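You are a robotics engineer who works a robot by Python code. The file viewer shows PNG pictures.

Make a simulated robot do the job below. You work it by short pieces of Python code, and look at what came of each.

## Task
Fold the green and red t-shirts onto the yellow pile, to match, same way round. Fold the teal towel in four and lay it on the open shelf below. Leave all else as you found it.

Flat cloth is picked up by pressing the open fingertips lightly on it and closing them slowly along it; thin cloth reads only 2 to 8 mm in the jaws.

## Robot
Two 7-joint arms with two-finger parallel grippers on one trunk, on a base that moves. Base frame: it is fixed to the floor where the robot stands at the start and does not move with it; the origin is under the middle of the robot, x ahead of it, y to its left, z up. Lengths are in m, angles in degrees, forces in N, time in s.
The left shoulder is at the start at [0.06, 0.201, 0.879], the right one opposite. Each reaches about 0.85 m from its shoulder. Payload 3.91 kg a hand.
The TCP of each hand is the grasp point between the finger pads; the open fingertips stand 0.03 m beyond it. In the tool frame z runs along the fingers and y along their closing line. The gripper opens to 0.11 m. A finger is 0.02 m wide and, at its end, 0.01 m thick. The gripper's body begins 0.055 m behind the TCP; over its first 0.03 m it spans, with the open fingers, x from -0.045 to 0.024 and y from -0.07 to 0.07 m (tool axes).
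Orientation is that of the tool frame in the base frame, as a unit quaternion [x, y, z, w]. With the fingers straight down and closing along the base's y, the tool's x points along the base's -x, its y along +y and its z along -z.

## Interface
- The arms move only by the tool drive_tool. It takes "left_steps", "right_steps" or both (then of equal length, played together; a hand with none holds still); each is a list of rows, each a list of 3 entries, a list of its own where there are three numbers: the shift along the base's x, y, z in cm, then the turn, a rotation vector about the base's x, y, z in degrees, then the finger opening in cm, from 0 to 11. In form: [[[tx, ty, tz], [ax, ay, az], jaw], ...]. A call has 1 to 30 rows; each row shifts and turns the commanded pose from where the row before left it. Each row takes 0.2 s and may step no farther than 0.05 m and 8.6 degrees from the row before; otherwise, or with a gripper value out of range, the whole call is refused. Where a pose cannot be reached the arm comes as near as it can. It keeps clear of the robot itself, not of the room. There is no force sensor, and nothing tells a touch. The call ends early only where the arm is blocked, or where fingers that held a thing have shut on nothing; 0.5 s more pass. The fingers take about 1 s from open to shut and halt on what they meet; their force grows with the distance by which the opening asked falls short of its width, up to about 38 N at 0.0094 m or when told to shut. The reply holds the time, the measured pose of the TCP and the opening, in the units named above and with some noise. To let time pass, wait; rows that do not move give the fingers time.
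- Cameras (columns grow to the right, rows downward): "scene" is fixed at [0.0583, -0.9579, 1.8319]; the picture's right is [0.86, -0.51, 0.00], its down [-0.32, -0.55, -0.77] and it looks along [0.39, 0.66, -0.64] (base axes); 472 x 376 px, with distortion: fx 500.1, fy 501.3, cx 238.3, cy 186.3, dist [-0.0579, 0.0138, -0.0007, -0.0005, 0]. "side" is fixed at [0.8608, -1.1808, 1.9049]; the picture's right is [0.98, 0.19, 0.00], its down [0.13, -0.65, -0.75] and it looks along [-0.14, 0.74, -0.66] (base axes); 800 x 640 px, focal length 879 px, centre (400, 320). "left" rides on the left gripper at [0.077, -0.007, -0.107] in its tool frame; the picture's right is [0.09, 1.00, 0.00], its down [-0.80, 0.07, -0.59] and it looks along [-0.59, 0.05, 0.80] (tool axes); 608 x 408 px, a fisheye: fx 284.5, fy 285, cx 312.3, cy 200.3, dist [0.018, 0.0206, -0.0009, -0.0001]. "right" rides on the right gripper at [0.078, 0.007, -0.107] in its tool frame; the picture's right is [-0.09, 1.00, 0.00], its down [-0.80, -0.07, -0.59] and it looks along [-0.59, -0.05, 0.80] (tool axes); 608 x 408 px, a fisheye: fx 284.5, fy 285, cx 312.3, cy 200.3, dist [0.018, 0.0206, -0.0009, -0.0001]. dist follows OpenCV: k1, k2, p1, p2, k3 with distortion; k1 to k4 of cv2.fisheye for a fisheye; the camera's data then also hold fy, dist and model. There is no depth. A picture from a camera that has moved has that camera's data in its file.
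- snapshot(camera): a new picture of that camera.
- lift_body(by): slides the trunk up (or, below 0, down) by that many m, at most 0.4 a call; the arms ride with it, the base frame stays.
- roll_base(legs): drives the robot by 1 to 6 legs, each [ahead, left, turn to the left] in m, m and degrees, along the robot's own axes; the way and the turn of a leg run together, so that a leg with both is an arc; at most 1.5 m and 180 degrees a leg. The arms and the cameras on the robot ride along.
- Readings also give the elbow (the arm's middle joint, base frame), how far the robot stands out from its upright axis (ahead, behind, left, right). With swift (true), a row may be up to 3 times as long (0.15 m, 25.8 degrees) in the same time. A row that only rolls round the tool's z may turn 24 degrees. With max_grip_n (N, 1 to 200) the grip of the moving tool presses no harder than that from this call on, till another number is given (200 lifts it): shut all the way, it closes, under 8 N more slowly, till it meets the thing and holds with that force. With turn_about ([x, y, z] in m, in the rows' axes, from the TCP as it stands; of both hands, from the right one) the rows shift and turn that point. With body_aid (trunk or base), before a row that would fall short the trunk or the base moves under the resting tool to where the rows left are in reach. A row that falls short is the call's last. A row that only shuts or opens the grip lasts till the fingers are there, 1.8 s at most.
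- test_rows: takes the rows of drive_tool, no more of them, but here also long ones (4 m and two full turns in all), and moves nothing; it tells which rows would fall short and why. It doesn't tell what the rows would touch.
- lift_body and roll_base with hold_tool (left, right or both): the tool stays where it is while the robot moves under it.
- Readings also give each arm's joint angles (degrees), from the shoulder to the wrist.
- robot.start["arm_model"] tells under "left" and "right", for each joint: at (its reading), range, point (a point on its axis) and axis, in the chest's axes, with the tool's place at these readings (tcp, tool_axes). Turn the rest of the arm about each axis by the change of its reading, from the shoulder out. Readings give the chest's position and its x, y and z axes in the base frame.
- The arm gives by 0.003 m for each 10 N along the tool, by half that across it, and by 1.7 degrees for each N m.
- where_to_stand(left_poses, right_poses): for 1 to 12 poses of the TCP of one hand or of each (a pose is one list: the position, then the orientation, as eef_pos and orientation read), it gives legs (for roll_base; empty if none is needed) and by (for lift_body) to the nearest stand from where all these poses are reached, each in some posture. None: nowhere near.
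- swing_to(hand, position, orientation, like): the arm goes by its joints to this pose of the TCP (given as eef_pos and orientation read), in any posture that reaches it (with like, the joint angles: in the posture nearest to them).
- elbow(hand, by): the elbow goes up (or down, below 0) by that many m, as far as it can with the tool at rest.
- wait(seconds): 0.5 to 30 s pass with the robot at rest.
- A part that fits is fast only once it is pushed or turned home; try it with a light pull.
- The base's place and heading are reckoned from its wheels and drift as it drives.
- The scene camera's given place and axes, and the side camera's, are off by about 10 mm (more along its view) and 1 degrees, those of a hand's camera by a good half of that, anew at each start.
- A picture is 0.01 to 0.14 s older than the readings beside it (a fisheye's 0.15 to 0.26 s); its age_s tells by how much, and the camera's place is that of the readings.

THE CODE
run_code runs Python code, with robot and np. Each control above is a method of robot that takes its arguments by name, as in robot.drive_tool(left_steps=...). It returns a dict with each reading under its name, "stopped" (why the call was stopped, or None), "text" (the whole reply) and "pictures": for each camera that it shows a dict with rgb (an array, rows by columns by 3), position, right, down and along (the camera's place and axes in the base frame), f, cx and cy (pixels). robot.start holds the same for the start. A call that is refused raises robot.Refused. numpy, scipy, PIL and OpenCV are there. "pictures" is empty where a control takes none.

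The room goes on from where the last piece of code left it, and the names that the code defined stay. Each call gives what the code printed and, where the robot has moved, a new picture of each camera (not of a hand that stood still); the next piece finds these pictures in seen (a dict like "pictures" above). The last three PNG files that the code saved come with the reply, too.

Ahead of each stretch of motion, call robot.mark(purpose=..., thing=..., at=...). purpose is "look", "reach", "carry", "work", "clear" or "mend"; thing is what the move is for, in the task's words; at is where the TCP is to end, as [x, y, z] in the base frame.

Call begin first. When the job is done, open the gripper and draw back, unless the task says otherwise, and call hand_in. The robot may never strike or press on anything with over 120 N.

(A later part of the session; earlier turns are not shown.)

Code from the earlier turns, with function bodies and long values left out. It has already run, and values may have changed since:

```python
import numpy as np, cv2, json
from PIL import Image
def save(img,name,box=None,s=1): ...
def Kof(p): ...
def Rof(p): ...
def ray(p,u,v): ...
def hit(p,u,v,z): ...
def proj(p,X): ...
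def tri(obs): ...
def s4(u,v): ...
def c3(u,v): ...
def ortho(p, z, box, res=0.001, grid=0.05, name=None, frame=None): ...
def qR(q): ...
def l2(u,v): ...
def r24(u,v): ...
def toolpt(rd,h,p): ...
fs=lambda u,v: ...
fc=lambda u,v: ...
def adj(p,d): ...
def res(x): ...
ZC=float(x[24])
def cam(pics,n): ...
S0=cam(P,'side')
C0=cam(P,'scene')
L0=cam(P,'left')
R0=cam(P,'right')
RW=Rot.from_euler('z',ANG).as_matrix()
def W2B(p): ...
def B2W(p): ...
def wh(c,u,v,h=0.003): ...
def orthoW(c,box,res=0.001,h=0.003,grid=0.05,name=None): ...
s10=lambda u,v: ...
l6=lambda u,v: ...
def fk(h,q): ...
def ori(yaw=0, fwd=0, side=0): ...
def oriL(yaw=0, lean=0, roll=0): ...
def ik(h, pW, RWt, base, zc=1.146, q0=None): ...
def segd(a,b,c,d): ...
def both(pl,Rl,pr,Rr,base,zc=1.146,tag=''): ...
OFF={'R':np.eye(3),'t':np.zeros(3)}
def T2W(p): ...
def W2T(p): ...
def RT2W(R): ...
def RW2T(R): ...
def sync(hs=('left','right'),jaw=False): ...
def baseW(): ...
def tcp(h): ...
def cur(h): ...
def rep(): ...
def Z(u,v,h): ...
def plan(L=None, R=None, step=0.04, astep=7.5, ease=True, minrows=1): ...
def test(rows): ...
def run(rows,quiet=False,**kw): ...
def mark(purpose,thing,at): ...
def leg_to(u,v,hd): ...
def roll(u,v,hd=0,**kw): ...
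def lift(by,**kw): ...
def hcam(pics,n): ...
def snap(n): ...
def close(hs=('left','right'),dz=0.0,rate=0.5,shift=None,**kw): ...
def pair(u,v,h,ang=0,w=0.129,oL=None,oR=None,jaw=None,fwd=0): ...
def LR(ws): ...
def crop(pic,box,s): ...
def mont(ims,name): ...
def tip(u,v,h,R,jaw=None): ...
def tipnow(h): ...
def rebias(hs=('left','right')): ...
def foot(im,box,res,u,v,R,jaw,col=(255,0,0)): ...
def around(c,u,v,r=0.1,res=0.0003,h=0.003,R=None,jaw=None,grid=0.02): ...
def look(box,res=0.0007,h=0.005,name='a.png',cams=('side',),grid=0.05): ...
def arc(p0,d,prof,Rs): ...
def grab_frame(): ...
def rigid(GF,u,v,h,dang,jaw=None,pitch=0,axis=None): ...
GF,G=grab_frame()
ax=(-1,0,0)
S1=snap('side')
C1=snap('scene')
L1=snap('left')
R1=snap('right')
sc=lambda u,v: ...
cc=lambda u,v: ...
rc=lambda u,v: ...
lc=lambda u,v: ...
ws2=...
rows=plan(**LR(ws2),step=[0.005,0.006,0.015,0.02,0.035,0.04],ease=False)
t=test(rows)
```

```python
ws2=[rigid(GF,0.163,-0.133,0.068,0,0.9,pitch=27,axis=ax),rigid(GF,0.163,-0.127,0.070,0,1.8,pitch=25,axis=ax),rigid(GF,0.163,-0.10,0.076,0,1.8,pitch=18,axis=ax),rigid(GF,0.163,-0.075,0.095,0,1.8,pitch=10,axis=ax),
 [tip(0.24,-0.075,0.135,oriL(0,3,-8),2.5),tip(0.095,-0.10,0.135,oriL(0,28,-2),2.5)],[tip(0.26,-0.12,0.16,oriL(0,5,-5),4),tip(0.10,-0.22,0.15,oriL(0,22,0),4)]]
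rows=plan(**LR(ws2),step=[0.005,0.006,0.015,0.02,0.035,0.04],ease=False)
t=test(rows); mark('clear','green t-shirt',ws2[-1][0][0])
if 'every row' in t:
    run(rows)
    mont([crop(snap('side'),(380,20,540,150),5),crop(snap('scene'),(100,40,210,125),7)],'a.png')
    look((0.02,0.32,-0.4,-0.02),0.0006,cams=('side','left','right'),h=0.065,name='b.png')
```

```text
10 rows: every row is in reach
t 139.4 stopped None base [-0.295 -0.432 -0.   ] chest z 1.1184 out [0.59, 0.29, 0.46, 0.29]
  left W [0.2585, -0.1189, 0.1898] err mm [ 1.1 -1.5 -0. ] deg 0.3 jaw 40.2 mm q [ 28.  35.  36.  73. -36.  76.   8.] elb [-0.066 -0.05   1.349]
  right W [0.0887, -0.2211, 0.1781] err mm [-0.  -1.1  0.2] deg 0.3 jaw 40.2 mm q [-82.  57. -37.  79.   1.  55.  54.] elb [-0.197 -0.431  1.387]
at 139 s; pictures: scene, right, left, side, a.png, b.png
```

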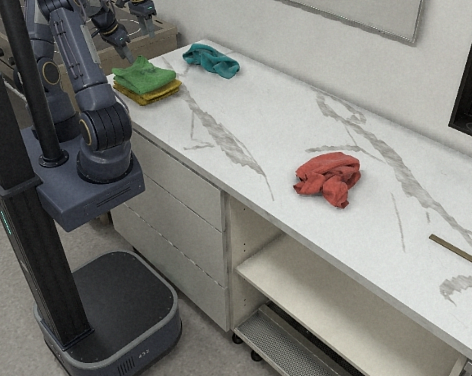

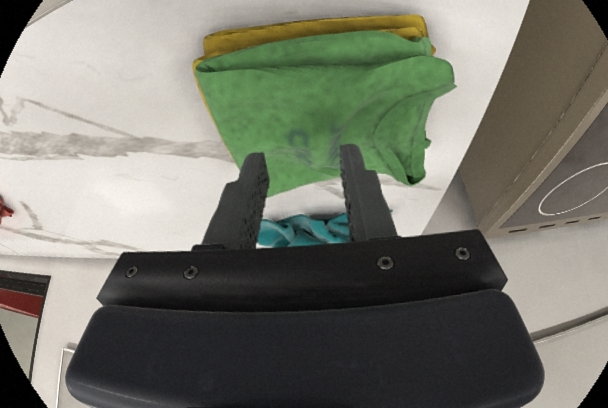

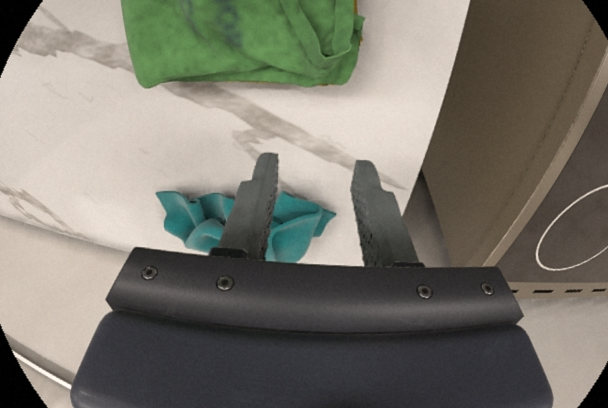

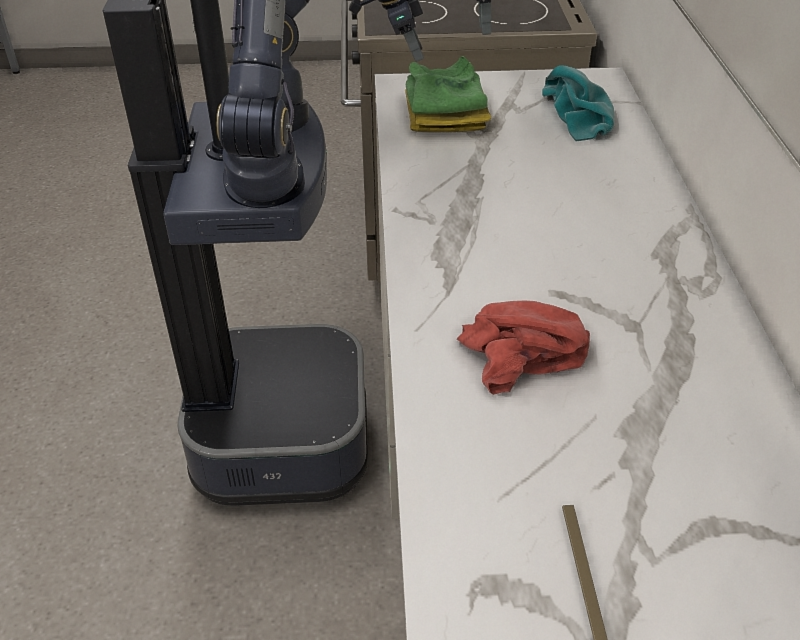

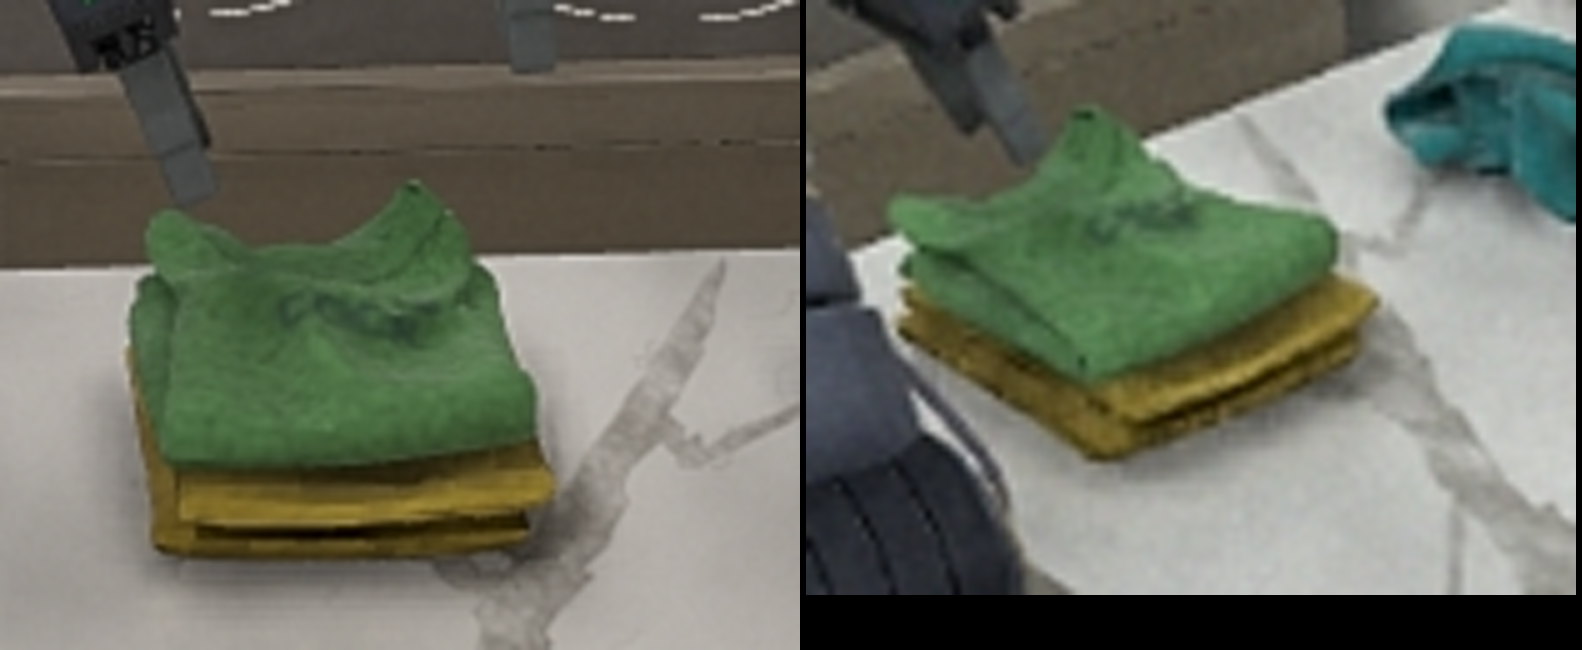

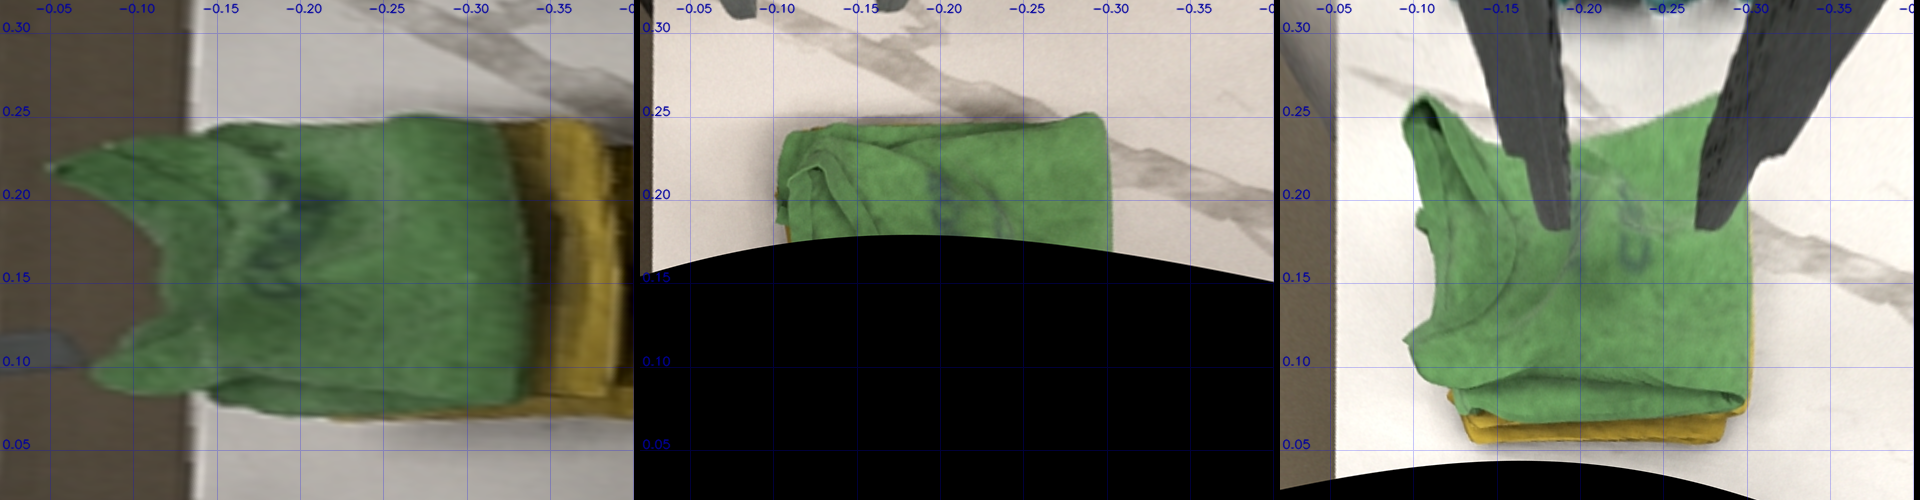

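```python
S1=snap('side');C1=snap('scene');L1=snap('left');R1=snap('right')
X,e_=tri([(S1,*sc(413,183)),(C1,*cc(1085,110)),(R1,418,183),(L1,333,56)]); print(B2W(X)-[0,0,ZC],e_)
oa=oriL(0,0,-5); ob=oriL(0,24,0)
Lw=[tip(0.218,-0.14,0.12,oa,1.8),tip(0.218,-0.135,0.08,oa,1.8),tip(0.218,-0.128,0.052,oa,1.8),tip(0.218,-0.128,0.0505,oa,1.8),tip(0.222,-0.128,0.10,oa,1.8),tip(0.26,-0.14,0.15,oa,3)]
Rw=[tip(0.125,-0.222,0.12,ob,3),tip(0.13,-0.222,0.085,ob,3),tip(0.13,-0.222,0.060,ob,3),tip(0.13,-0.222,0.057,ob,3),tip(0.125,-0.225,0.105,ob,3),tip(0.11,-0.27,0.15,ob,3)]
rows=plan(L=Lw,R=Rw,step=[0.035,0.025,0.014,0.001,0.03,0.04])
t=test(rows); mark('work','green t-shirt',Lw[2][0])
if 'every row' in t:
    run(rows)
    mont([crop(snap('side'),(380,20,540,150),5),crop(snap('scene'),(100,40,210,125),7)],'a.png')
    look((0.02,0.32,-0.4,-0.02),0.0006,cams=('side','left','right'),h=0.065,name='b.png')
```

```text
[ 0.212 -0.119  0.095] [0.001, 0.0013, 0.0022, 0.0012]
13 rows: every row is in reach
t 142.4 stopped None base [-0.295 -0.432 -0.   ] chest z 1.1187 out [0.6, 0.29, 0.45, 0.29]
  left W [0.26, -0.1387, 0.1804] err mm [ 0.  -1.3  0.5] deg 0.3 jaw 30.2 mm q [ 24.  38.  34.  69. -35.  81.  11.] elb [-0.045 -0.06   1.34 ]
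  right W [0.0977, -0.2711, 0.1779] err mm [-0.1 -1.1  0.5] deg 0.3 jaw 30.1 mm q [-84.  52. -40.  89.  -0.  48.  51.] elb [-0.205 -0.456  1.405]
at 142 s; pictures: scene, right, left, side, a.png, b.png
```

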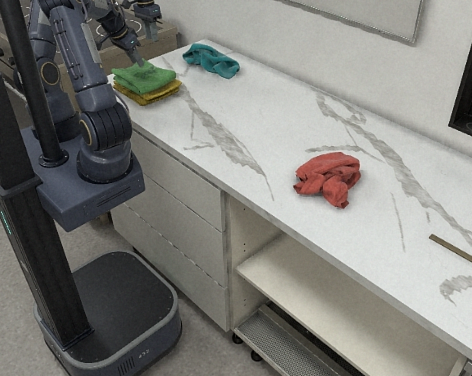

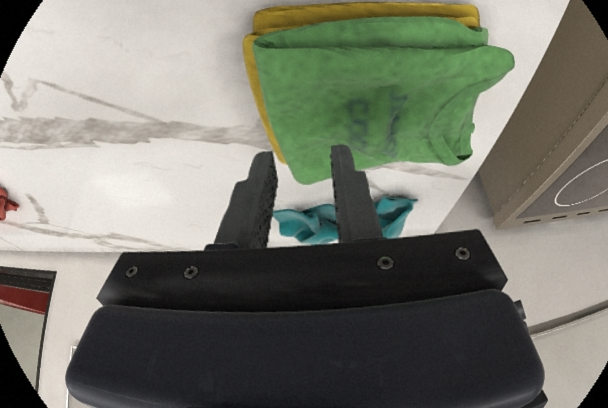

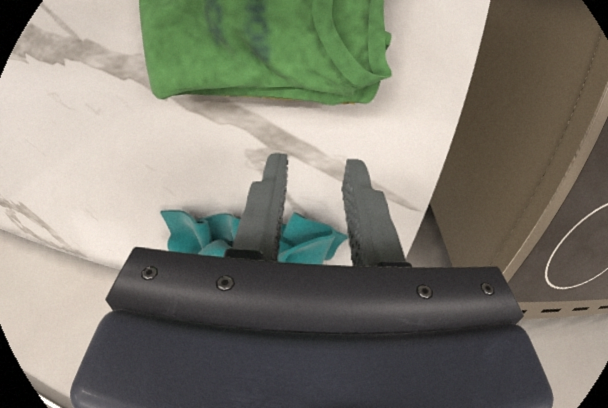

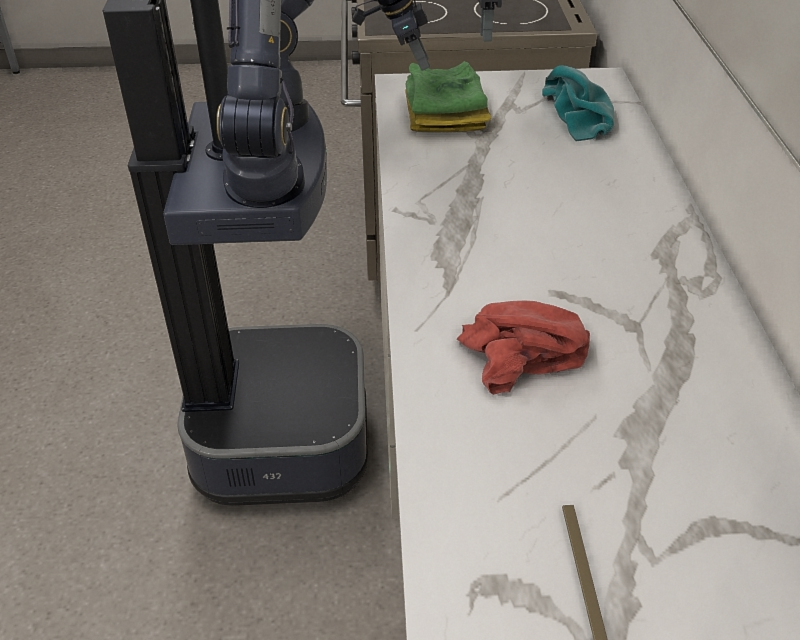

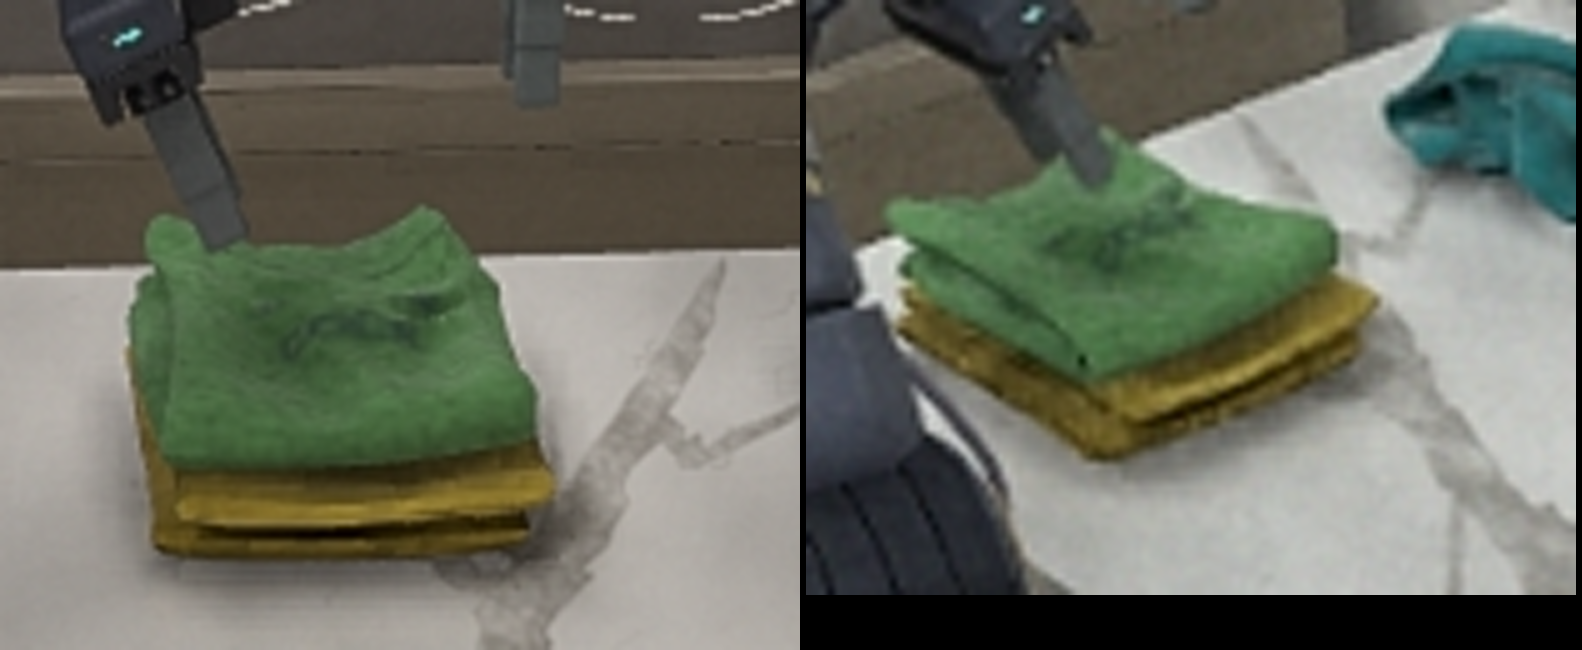

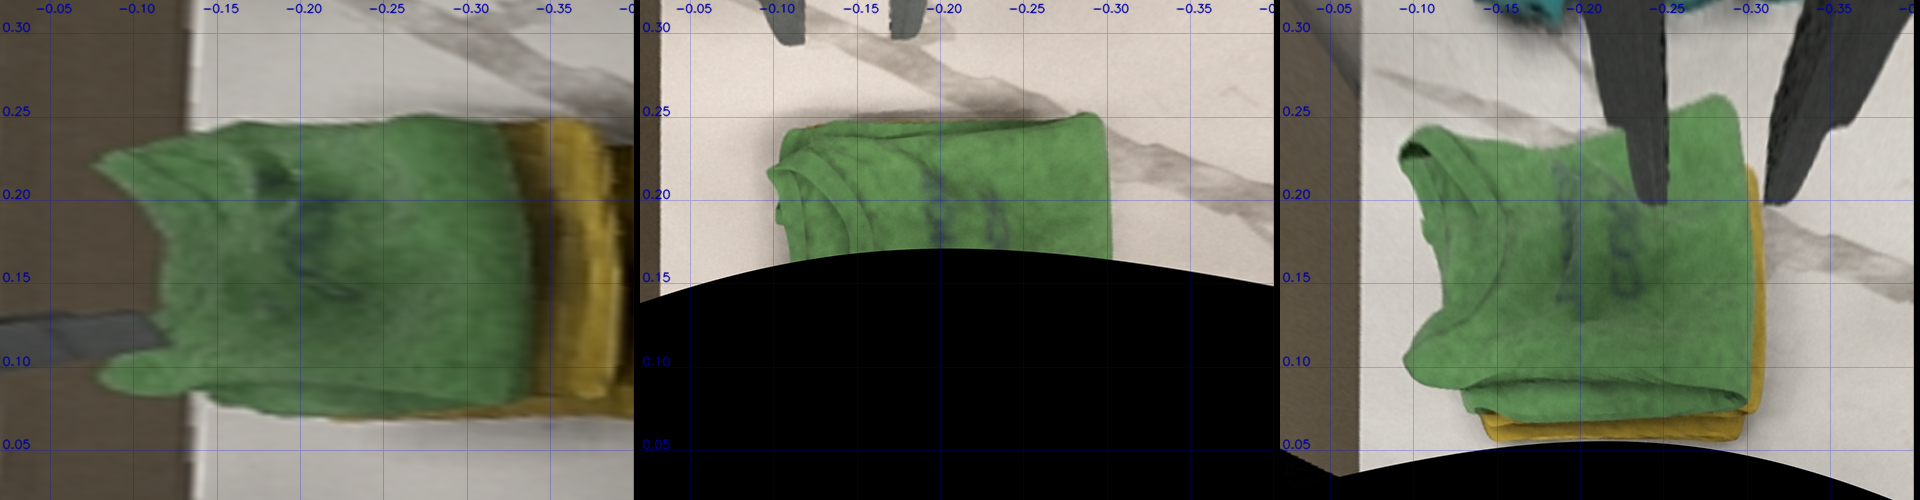

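```python
X,e_=tri([(R0,*r24(250,38)),(L0,*l2(75,-5))]); print('door outer corner',B2W(X),e_)
X,e_=tri([(R0,*r24(222,247)),(L0,*l2(68,130))]); print('door dispenser',B2W(X),e_)
for z in(0.15,0.22,0.3): print(z,B2W(hit(R0,*r24(262,38),z)),B2W(hit(R0,*r24(440,372),z)))
print('shelf L',B2W([0.622,0.053,0.525]),'shelf R',B2W(hit(L0,*l2(115,321),0.525)), 'shelf front',B2W(hit(C0,*c3(1130,1122),0.525)))
S1=snap('side');C1=snap('scene')
mont([crop(S1,(445,285,605,405),8)],'a.png')
mont([crop(C1,(285,142,370,217),14)],'b.png')
```

```text
door outer corner [-0.544 -1.478  0.397] [0.009, 0.009]
door dispenser [-0.376 -1.913  0.157] [0.0028, 0.0028]
0.15 [-0.629 -1.626  0.15 ] [ 0.032 -1.635  0.15 ]
0.22 [-0.605 -1.579  0.22 ] [ 0.012 -1.587  0.22 ]
0.3 [-0.577 -1.526  0.3  ] [-0.012 -1.533  0.3  ]
shelf L [ 0.028 -0.841  0.525] shelf R [ 0.024 -1.565  0.525] shelf front [ 0.042 -1.409  0.525]
at 142 s; pictures: a.png, b.png
```

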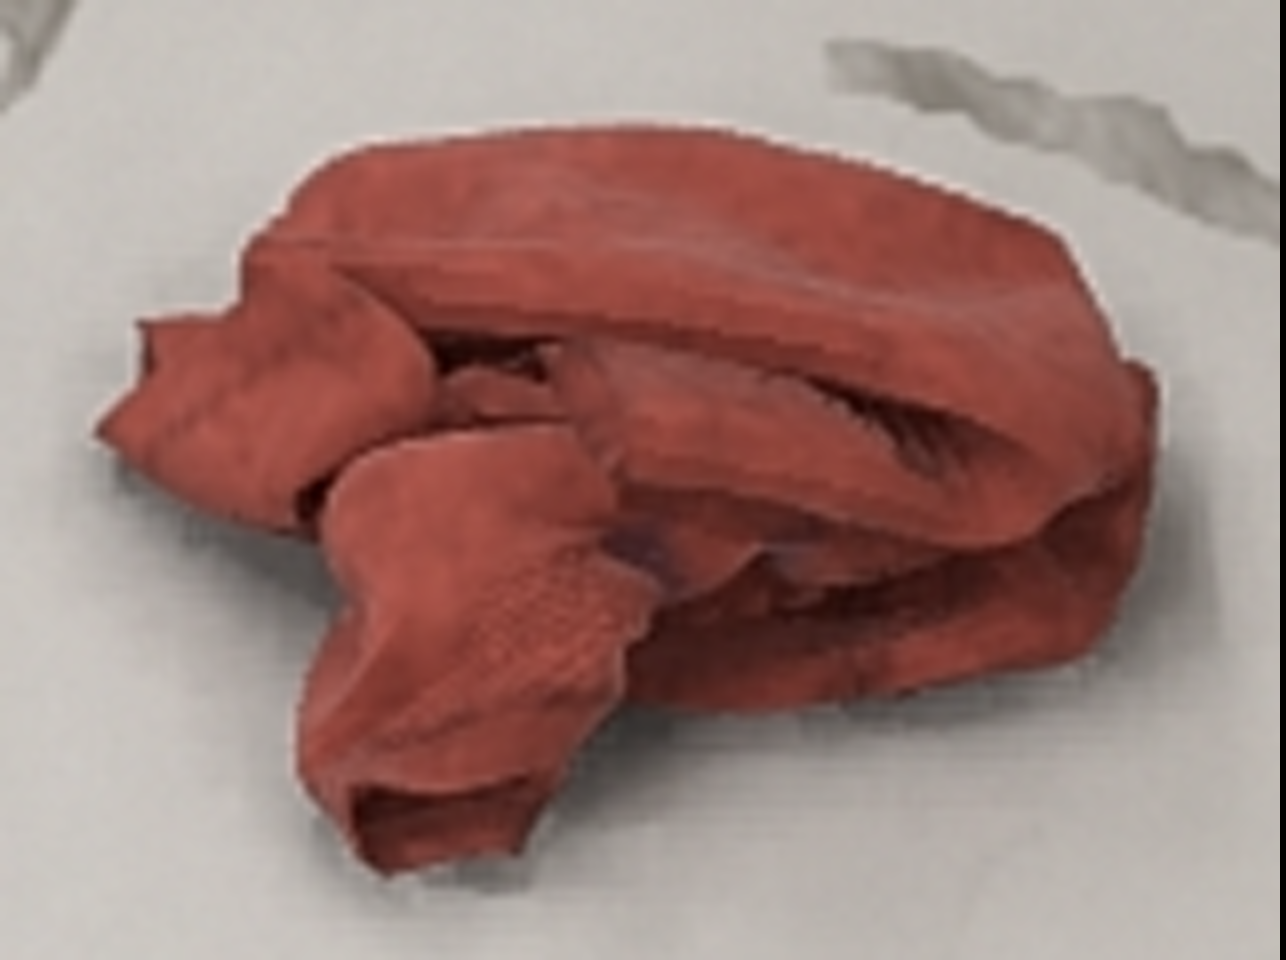

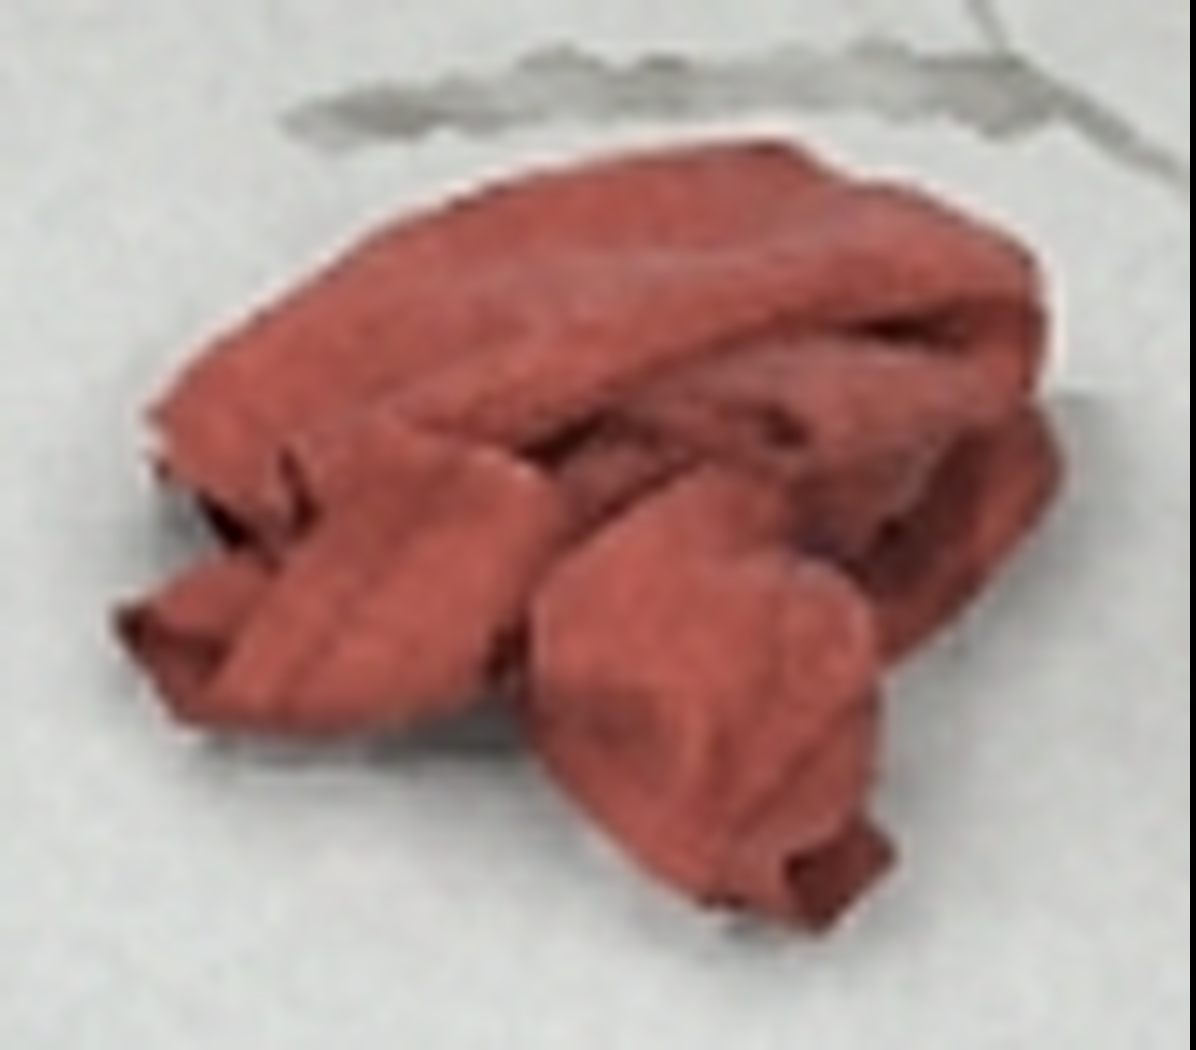

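```python
b=baseW()
rows=plan(L=[tip(0.22,-0.22,0.17,oriL(0,2),4),tip(0.17,b[1]+0.10,0.17,oriL(0,0),4.5)],R=[tip(0.12,-0.40,0.16,oriL(0,12),4),tip(0.17,b[1]-0.12,0.16,oriL(0,0),4.5)],step=0.045)
t=test(rows); mark('reach','red t-shirt',Z(0.17,-1.1,0.19))
if 'every row' in t:
    run(rows); roll(-0.30,-0.99,0)
    L1=snap('left');R1=snap('right')
    mont([crop(L1,(0,0,400,270),3.5)],'a.png'); mont([crop(R1,(208,0,608,270),3.5)],'b.png')
```

```text
8 rows: every row is in reach
t 145.2 stopped None base [-0.295 -0.432 -0.   ] chest z 1.1183 out [0.52, 0.29, 0.39, 0.3]
  left W [0.1711, -0.3325, 0.2] err mm [ 1.1 -0.7 -0. ] deg 0.3 jaw 43.2 mm q [  4.  33.  37.  90. -38.  78.  44.] elb [-0.052 -0.122  1.381]
  right W [0.1704, -0.5525, 0.19] err mm [ 0.4 -0.7 -0. ] deg 0.3 jaw 43.0 mm q [-47.  32. -40.  92.   0.  66.  11.] elb [-0.112 -0.608  1.432]
t 148.5 stopped None base [-0.298 -0.985 -0.   ] chest z 1.1183 out [0.52, 0.29, 0.39, 0.3]
  left W [0.1658, -0.8853, 0.2003] err mm [0. 0. 0.] deg 0.0 jaw 43.2 mm q [  4.  33.  37.  90. -38.  78.  44.] elb [-0.059 -0.676  1.382]
  right W [0.1658, -1.1058, 0.1901] err mm [0. 0. 0.] deg 0.0 jaw 43.0 mm q [-47.  32. -40.  92.   0.  66.  11.] elb [-0.117 -1.163  1.432]
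at 149 s; pictures: scene, right, left, side, a.png, b.png
```

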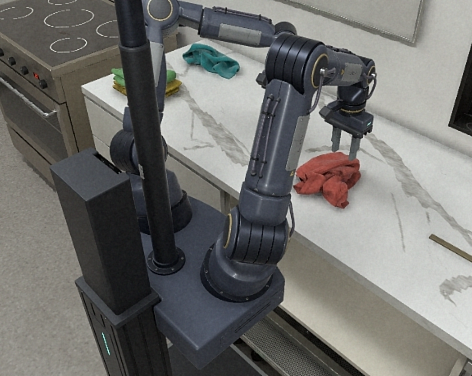

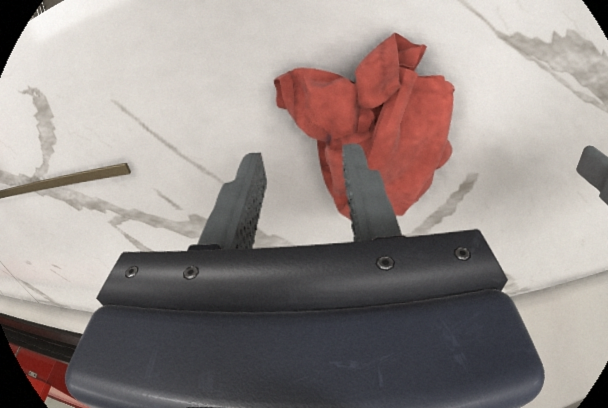

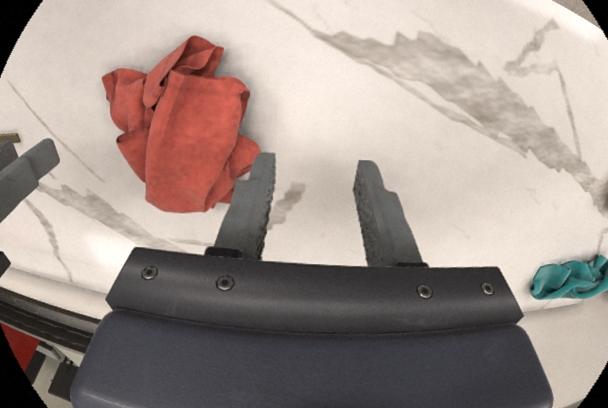

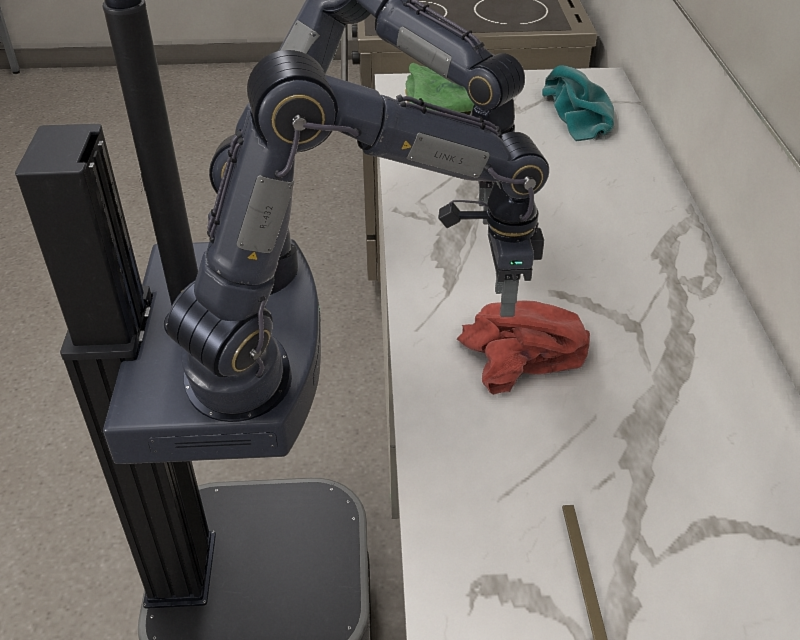

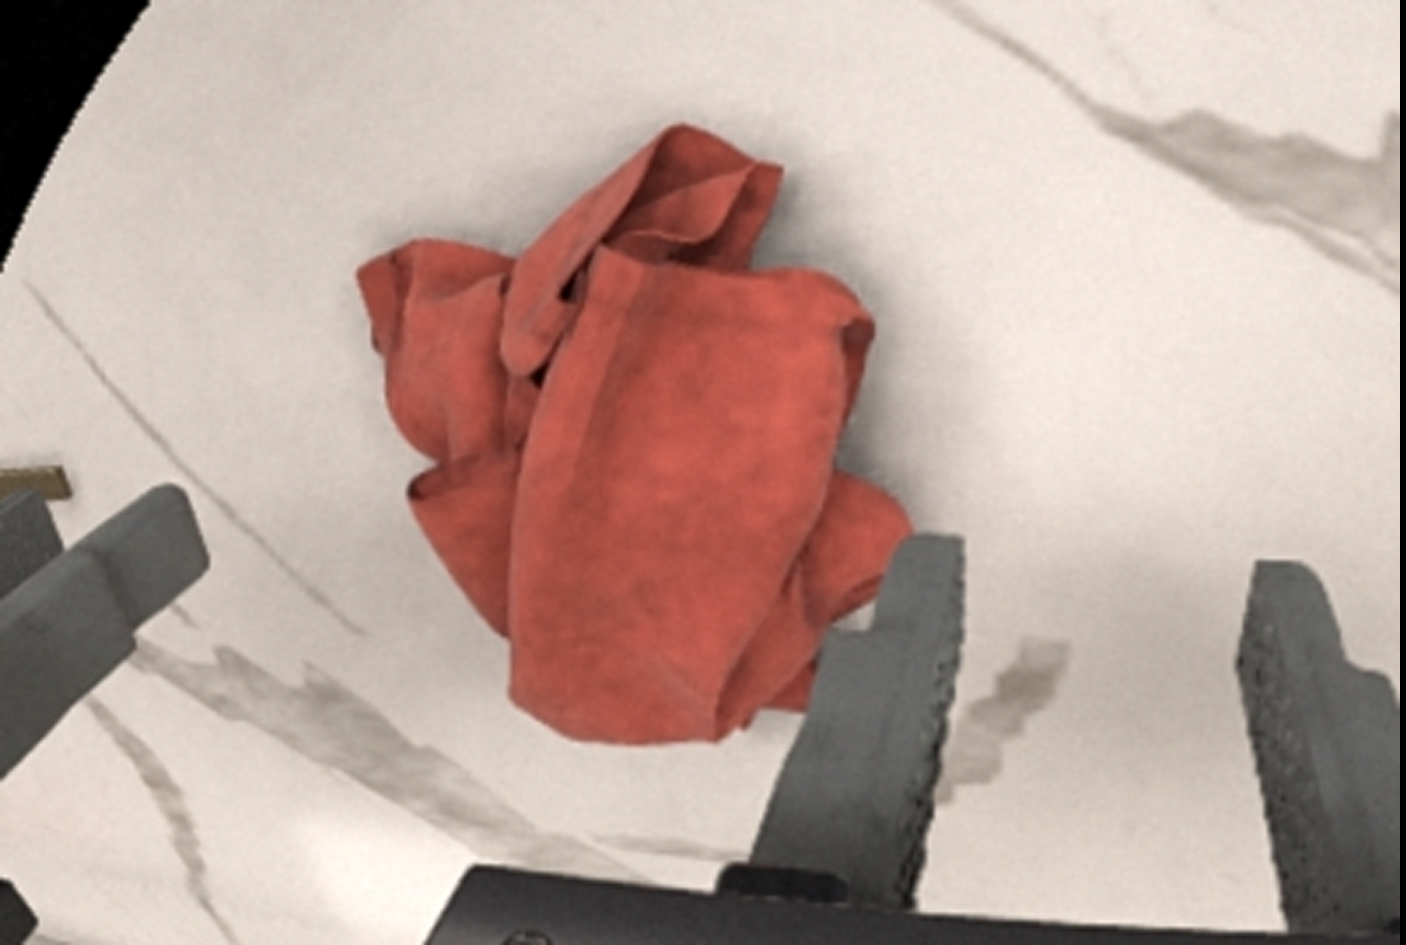

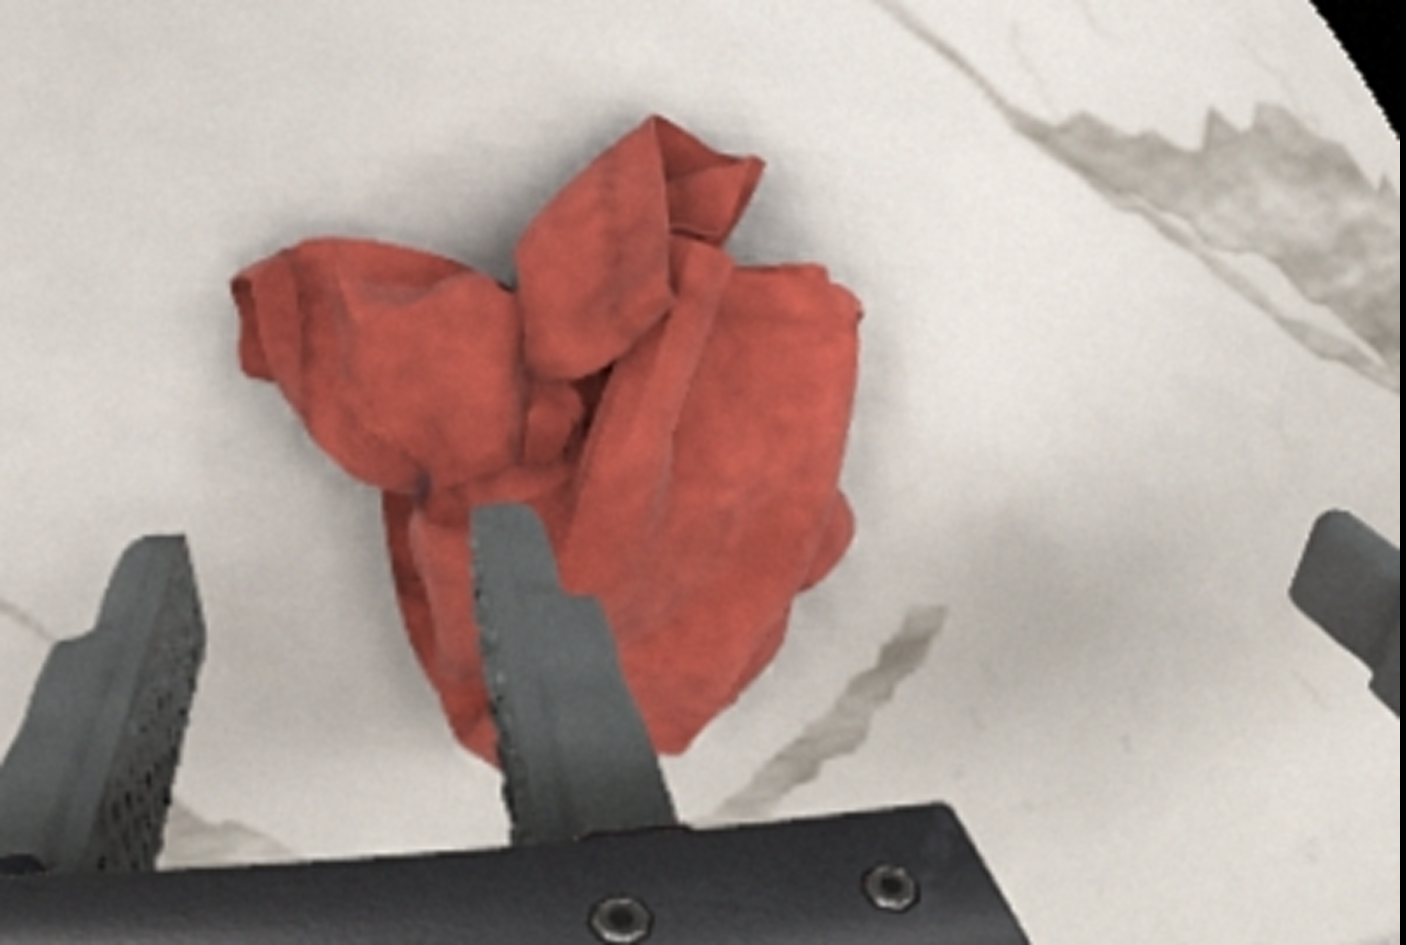

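```python
S1=snap('side');C1=snap('scene')
REF={'stick':B2W(hit(S0,568,506,ZC+0.004)),'v2':B2W(hit(S0,499,499,ZC)),'v3':B2W(hit(S0,596,416,ZC)),'v4':B2W(hit(S0,549,292.5,ZC))}
print(REF)
print('R stick',wh(R1,130,168,0.004)-REF['stick'],'v2',wh(R1,112,100,0)-REF['v2'],'v4',wh(R1,473,174,0)-REF['v4'])
print('L stick',wh(L1,19,137.5,0.004)-REF['stick'],'v2',wh(L1,7,80,0)-REF['v2'],'v3',wh(L1,104,181,0)-REF['v3'],'v4',wh(L1,299,184,0)-REF['v4'])
box=(0.0,0.45,-1.4,-0.7)
Image.fromarray(np.vstack([np.hstack([orthoW(S0,box,0.001,0),orthoW(R1,box,0.001,0)]),np.hstack([orthoW(L1,box,0.001,0),orthoW(C1,box,0.001,0)])])).save('a.png')
```

```text
{'stick': array([ 0.231, -1.366,  0.913]), 'v2': array([ 0.138, -1.346,  0.909]), 'v3': array([ 0.308, -1.197,  0.909]), 'v4': array([ 0.29 , -0.896,  0.909])}
R stick [-0.001  0.013  0.   ] v2 [-0.002  0.004  0.   ] v4 [-0.003  0.002  0.   ]
L stick [-0.001  0.009  0.   ] v2 [-0.002  0.001  0.   ] v3 [-0.001  0.006  0.   ] v4 [-0.002  0.003  0.   ]
at 149 s; pictures: a.png
```

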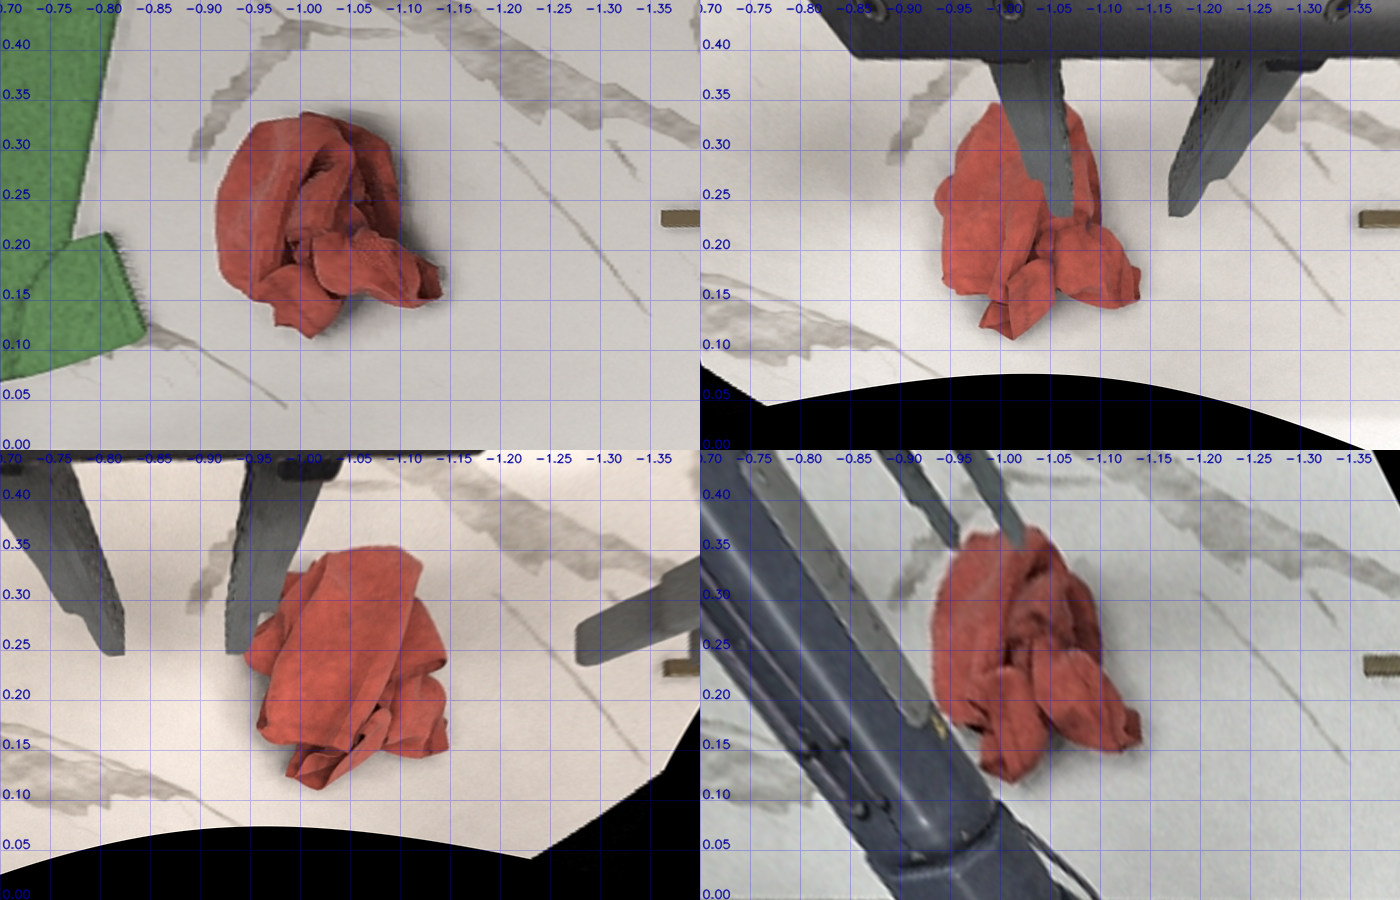

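```python
def shiftW(du,dv): OFF['t']=OFF['t']+RW@np.array([du,dv,0])
shiftW(0.002,-0.003)
L1=snap('left');R1=snap('right')
la=lambda u,v:(u/3.5,v/3.5); rb=lambda u,v:(208+u/3.5,v/3.5); sa=lambda u,v:(445+u/8,285+v/8); cb=lambda u,v:(285+u/14,142+v/14)
for nm,o in [('A near corner',[(L1,*la(683,126)),(R1,*rb(655,118)),(S1,*sa(97,433))]),('A left corner',[(L1,*la(783,168)),(R1,*rb(765,160)),(S1,*sa(138,322)),(C1,*cb(113,618))]),
 ('A lip end',[(L1,*la(600,247)),(R1,*rb(672,300))]),('A hump',[(L1,*la(520,372)),(R1,*rb(545,378))]),('A right',[(R1,*rb(518,245)),(S1,*sa(300,525))]),
 ('B tip',[(L1,*la(358,272)),(R1,*rb(233,282)),(S1,*sa(385,877)),(C1,*cb(822,935))]),('B mouth far',[(L1,*la(378,352)),(R1,*rb(245,375)),(S1,*sa(518,853)),(C1,*cb(895,858))]),('B mouth top',[(R1,*rb(250,280)),(S1,*sa(355,792)),(C1,*cb(788,868))]),
 ('B root',[(L1,*la(503,280)),(R1,*rb(478,275)),(S1,*sa(335,480))]),('print',[(R1,*rb(422,485)),(S1,*sa(630,545))]),('hem L',[(L1,*la(865,322)),(R1,*rb(860,312))]),('hem R',[(L1,*la(597,250)),(R1,*rb(672,238))])]:
    X,e_=tri(o); print(nm,B2W(X)-[0,0,ZC],e_)
mont([crop(R1,(262,20,442,160),7)],'a.png'); mont([crop(L1,(92,25,242,145),8)],'b.png')
```

```text
A near corner [ 0.113 -1.017  0.006] [0.0003, 0.0006, 0.0008]
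A left corner [ 0.125 -0.985  0.007] [0.001, 0.0015, 0.0013, 0.0021]
A lip end [ 0.148 -1.025  0.052] [0.0077, 0.0077]
A hump [ 0.177 -1.057  0.047] [0.0, 0.0]
A right [ 0.148 -1.059  0.016] [0.0007, 0.0007]
B tip [ 0.154 -1.145  0.003] [0.0025, 0.0036, 0.0017, 0.0009]
B mouth far [ 0.183 -1.142  0.004] [0.001, 0.001, 0.0001, 0.0007]
B mouth top [ 0.151 -1.136  0.016] [0.0013, 0.0009, 0.0018]
B root [ 0.153 -1.069  0.035] [0.0023, 0.0036, 0.0026]
print [ 0.21  -1.091  0.038] [0.0, 0.0]
hem L [ 0.168 -0.957  0.023] [0.0007, 0.0007]
hem R [ 0.14  -1.025  0.051] [0.0006, 0.0006]
at 149 s; pictures: a.png, b.png
```

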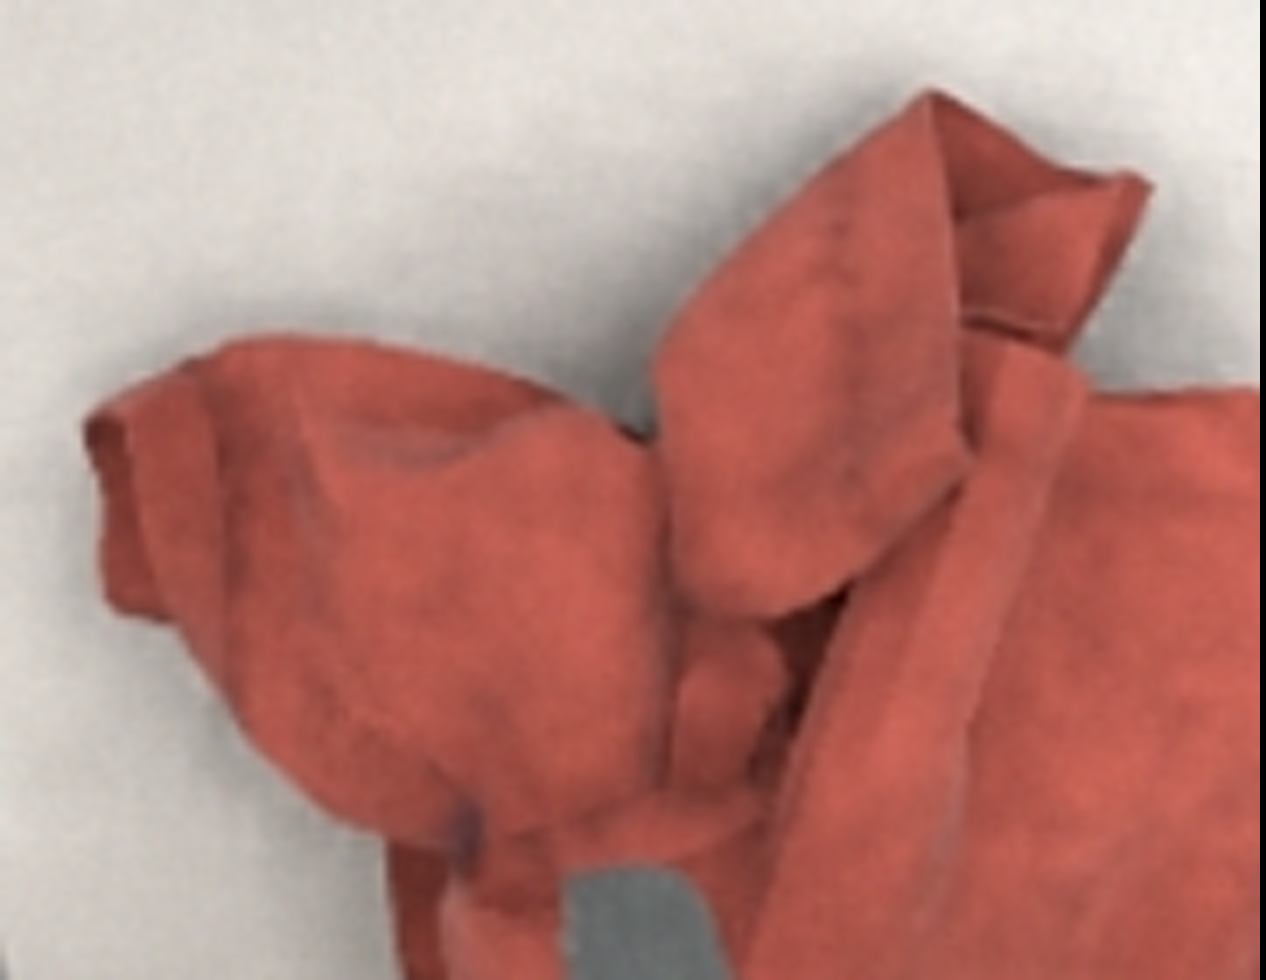

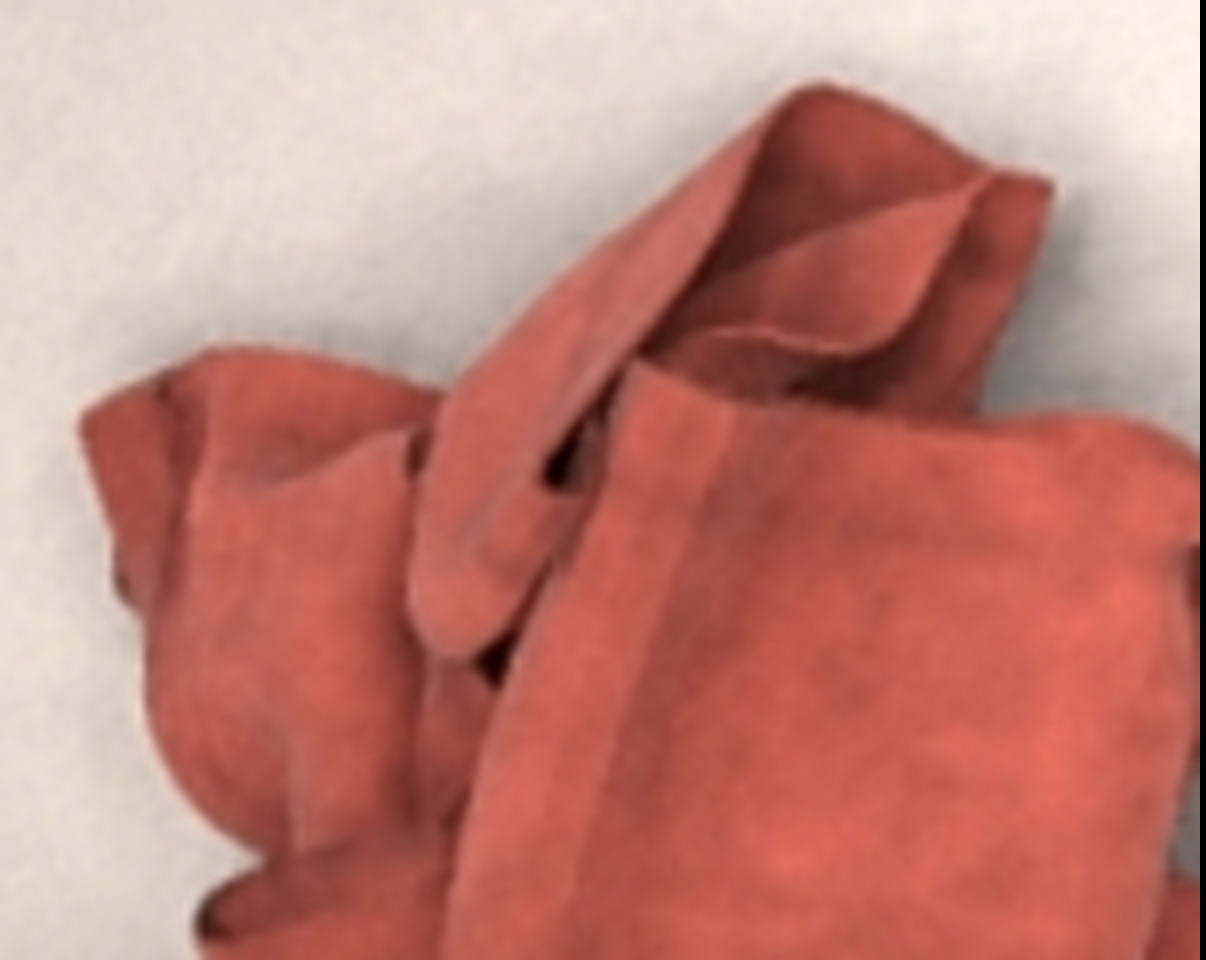

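```python
oL=ori(-90); pB=np.array([0.157,-1.084])
rows=plan(L=[tip(0.16,-1.0,0.12,ori(-50),4.2),tip(*pB,0.075,oL,4.2),tip(*pB,0.05,oL,4.2)],R=[tip(0.17,-1.22,0.16,oriL(40,10),4),tip(0.17,-1.27,0.15,oriL(80,20),4),tip(0.17,-1.275,0.15,oriL(85,22),4)],step=[0.04,0.035,0.02],astep=8.3)
t=test(rows); mark('reach','red t-shirt',Z(*pB,0.04))
if 'every row' in t:
    run(rows)
    L1=snap('left');R1=snap('right')
    mont([crop(L1,(110,0,510,270),3.5)],'a.png'); mont([crop(R1,(130,60,480,270),4)],'b.png')
```

```text
14 rows: every row is in reach
t 152.3 stopped None base [-0.296 -0.988 -0.   ] chest z 1.1185 out [0.52, 0.29, 0.29, 0.44]
  left W [0.157, -1.0846, 0.0798] err mm [ 0.  -0.6 -0.2] deg 0.3 jaw 43.2 mm q [-12.  65.  45.  80. -58.  75. -18.] elb [ 0.061 -0.798  1.276]
  right W [0.1683, -1.2876, 0.1777] err mm [-0.7 -1.4 -0.2] deg 0.4 jaw 40.2 mm q [  -1.   22.  -22.   90.   11.   69. -108.] elb [-0.113 -1.298  1.415]
at 152 s; pictures: scene, right, left, side, a.png, b.png
```

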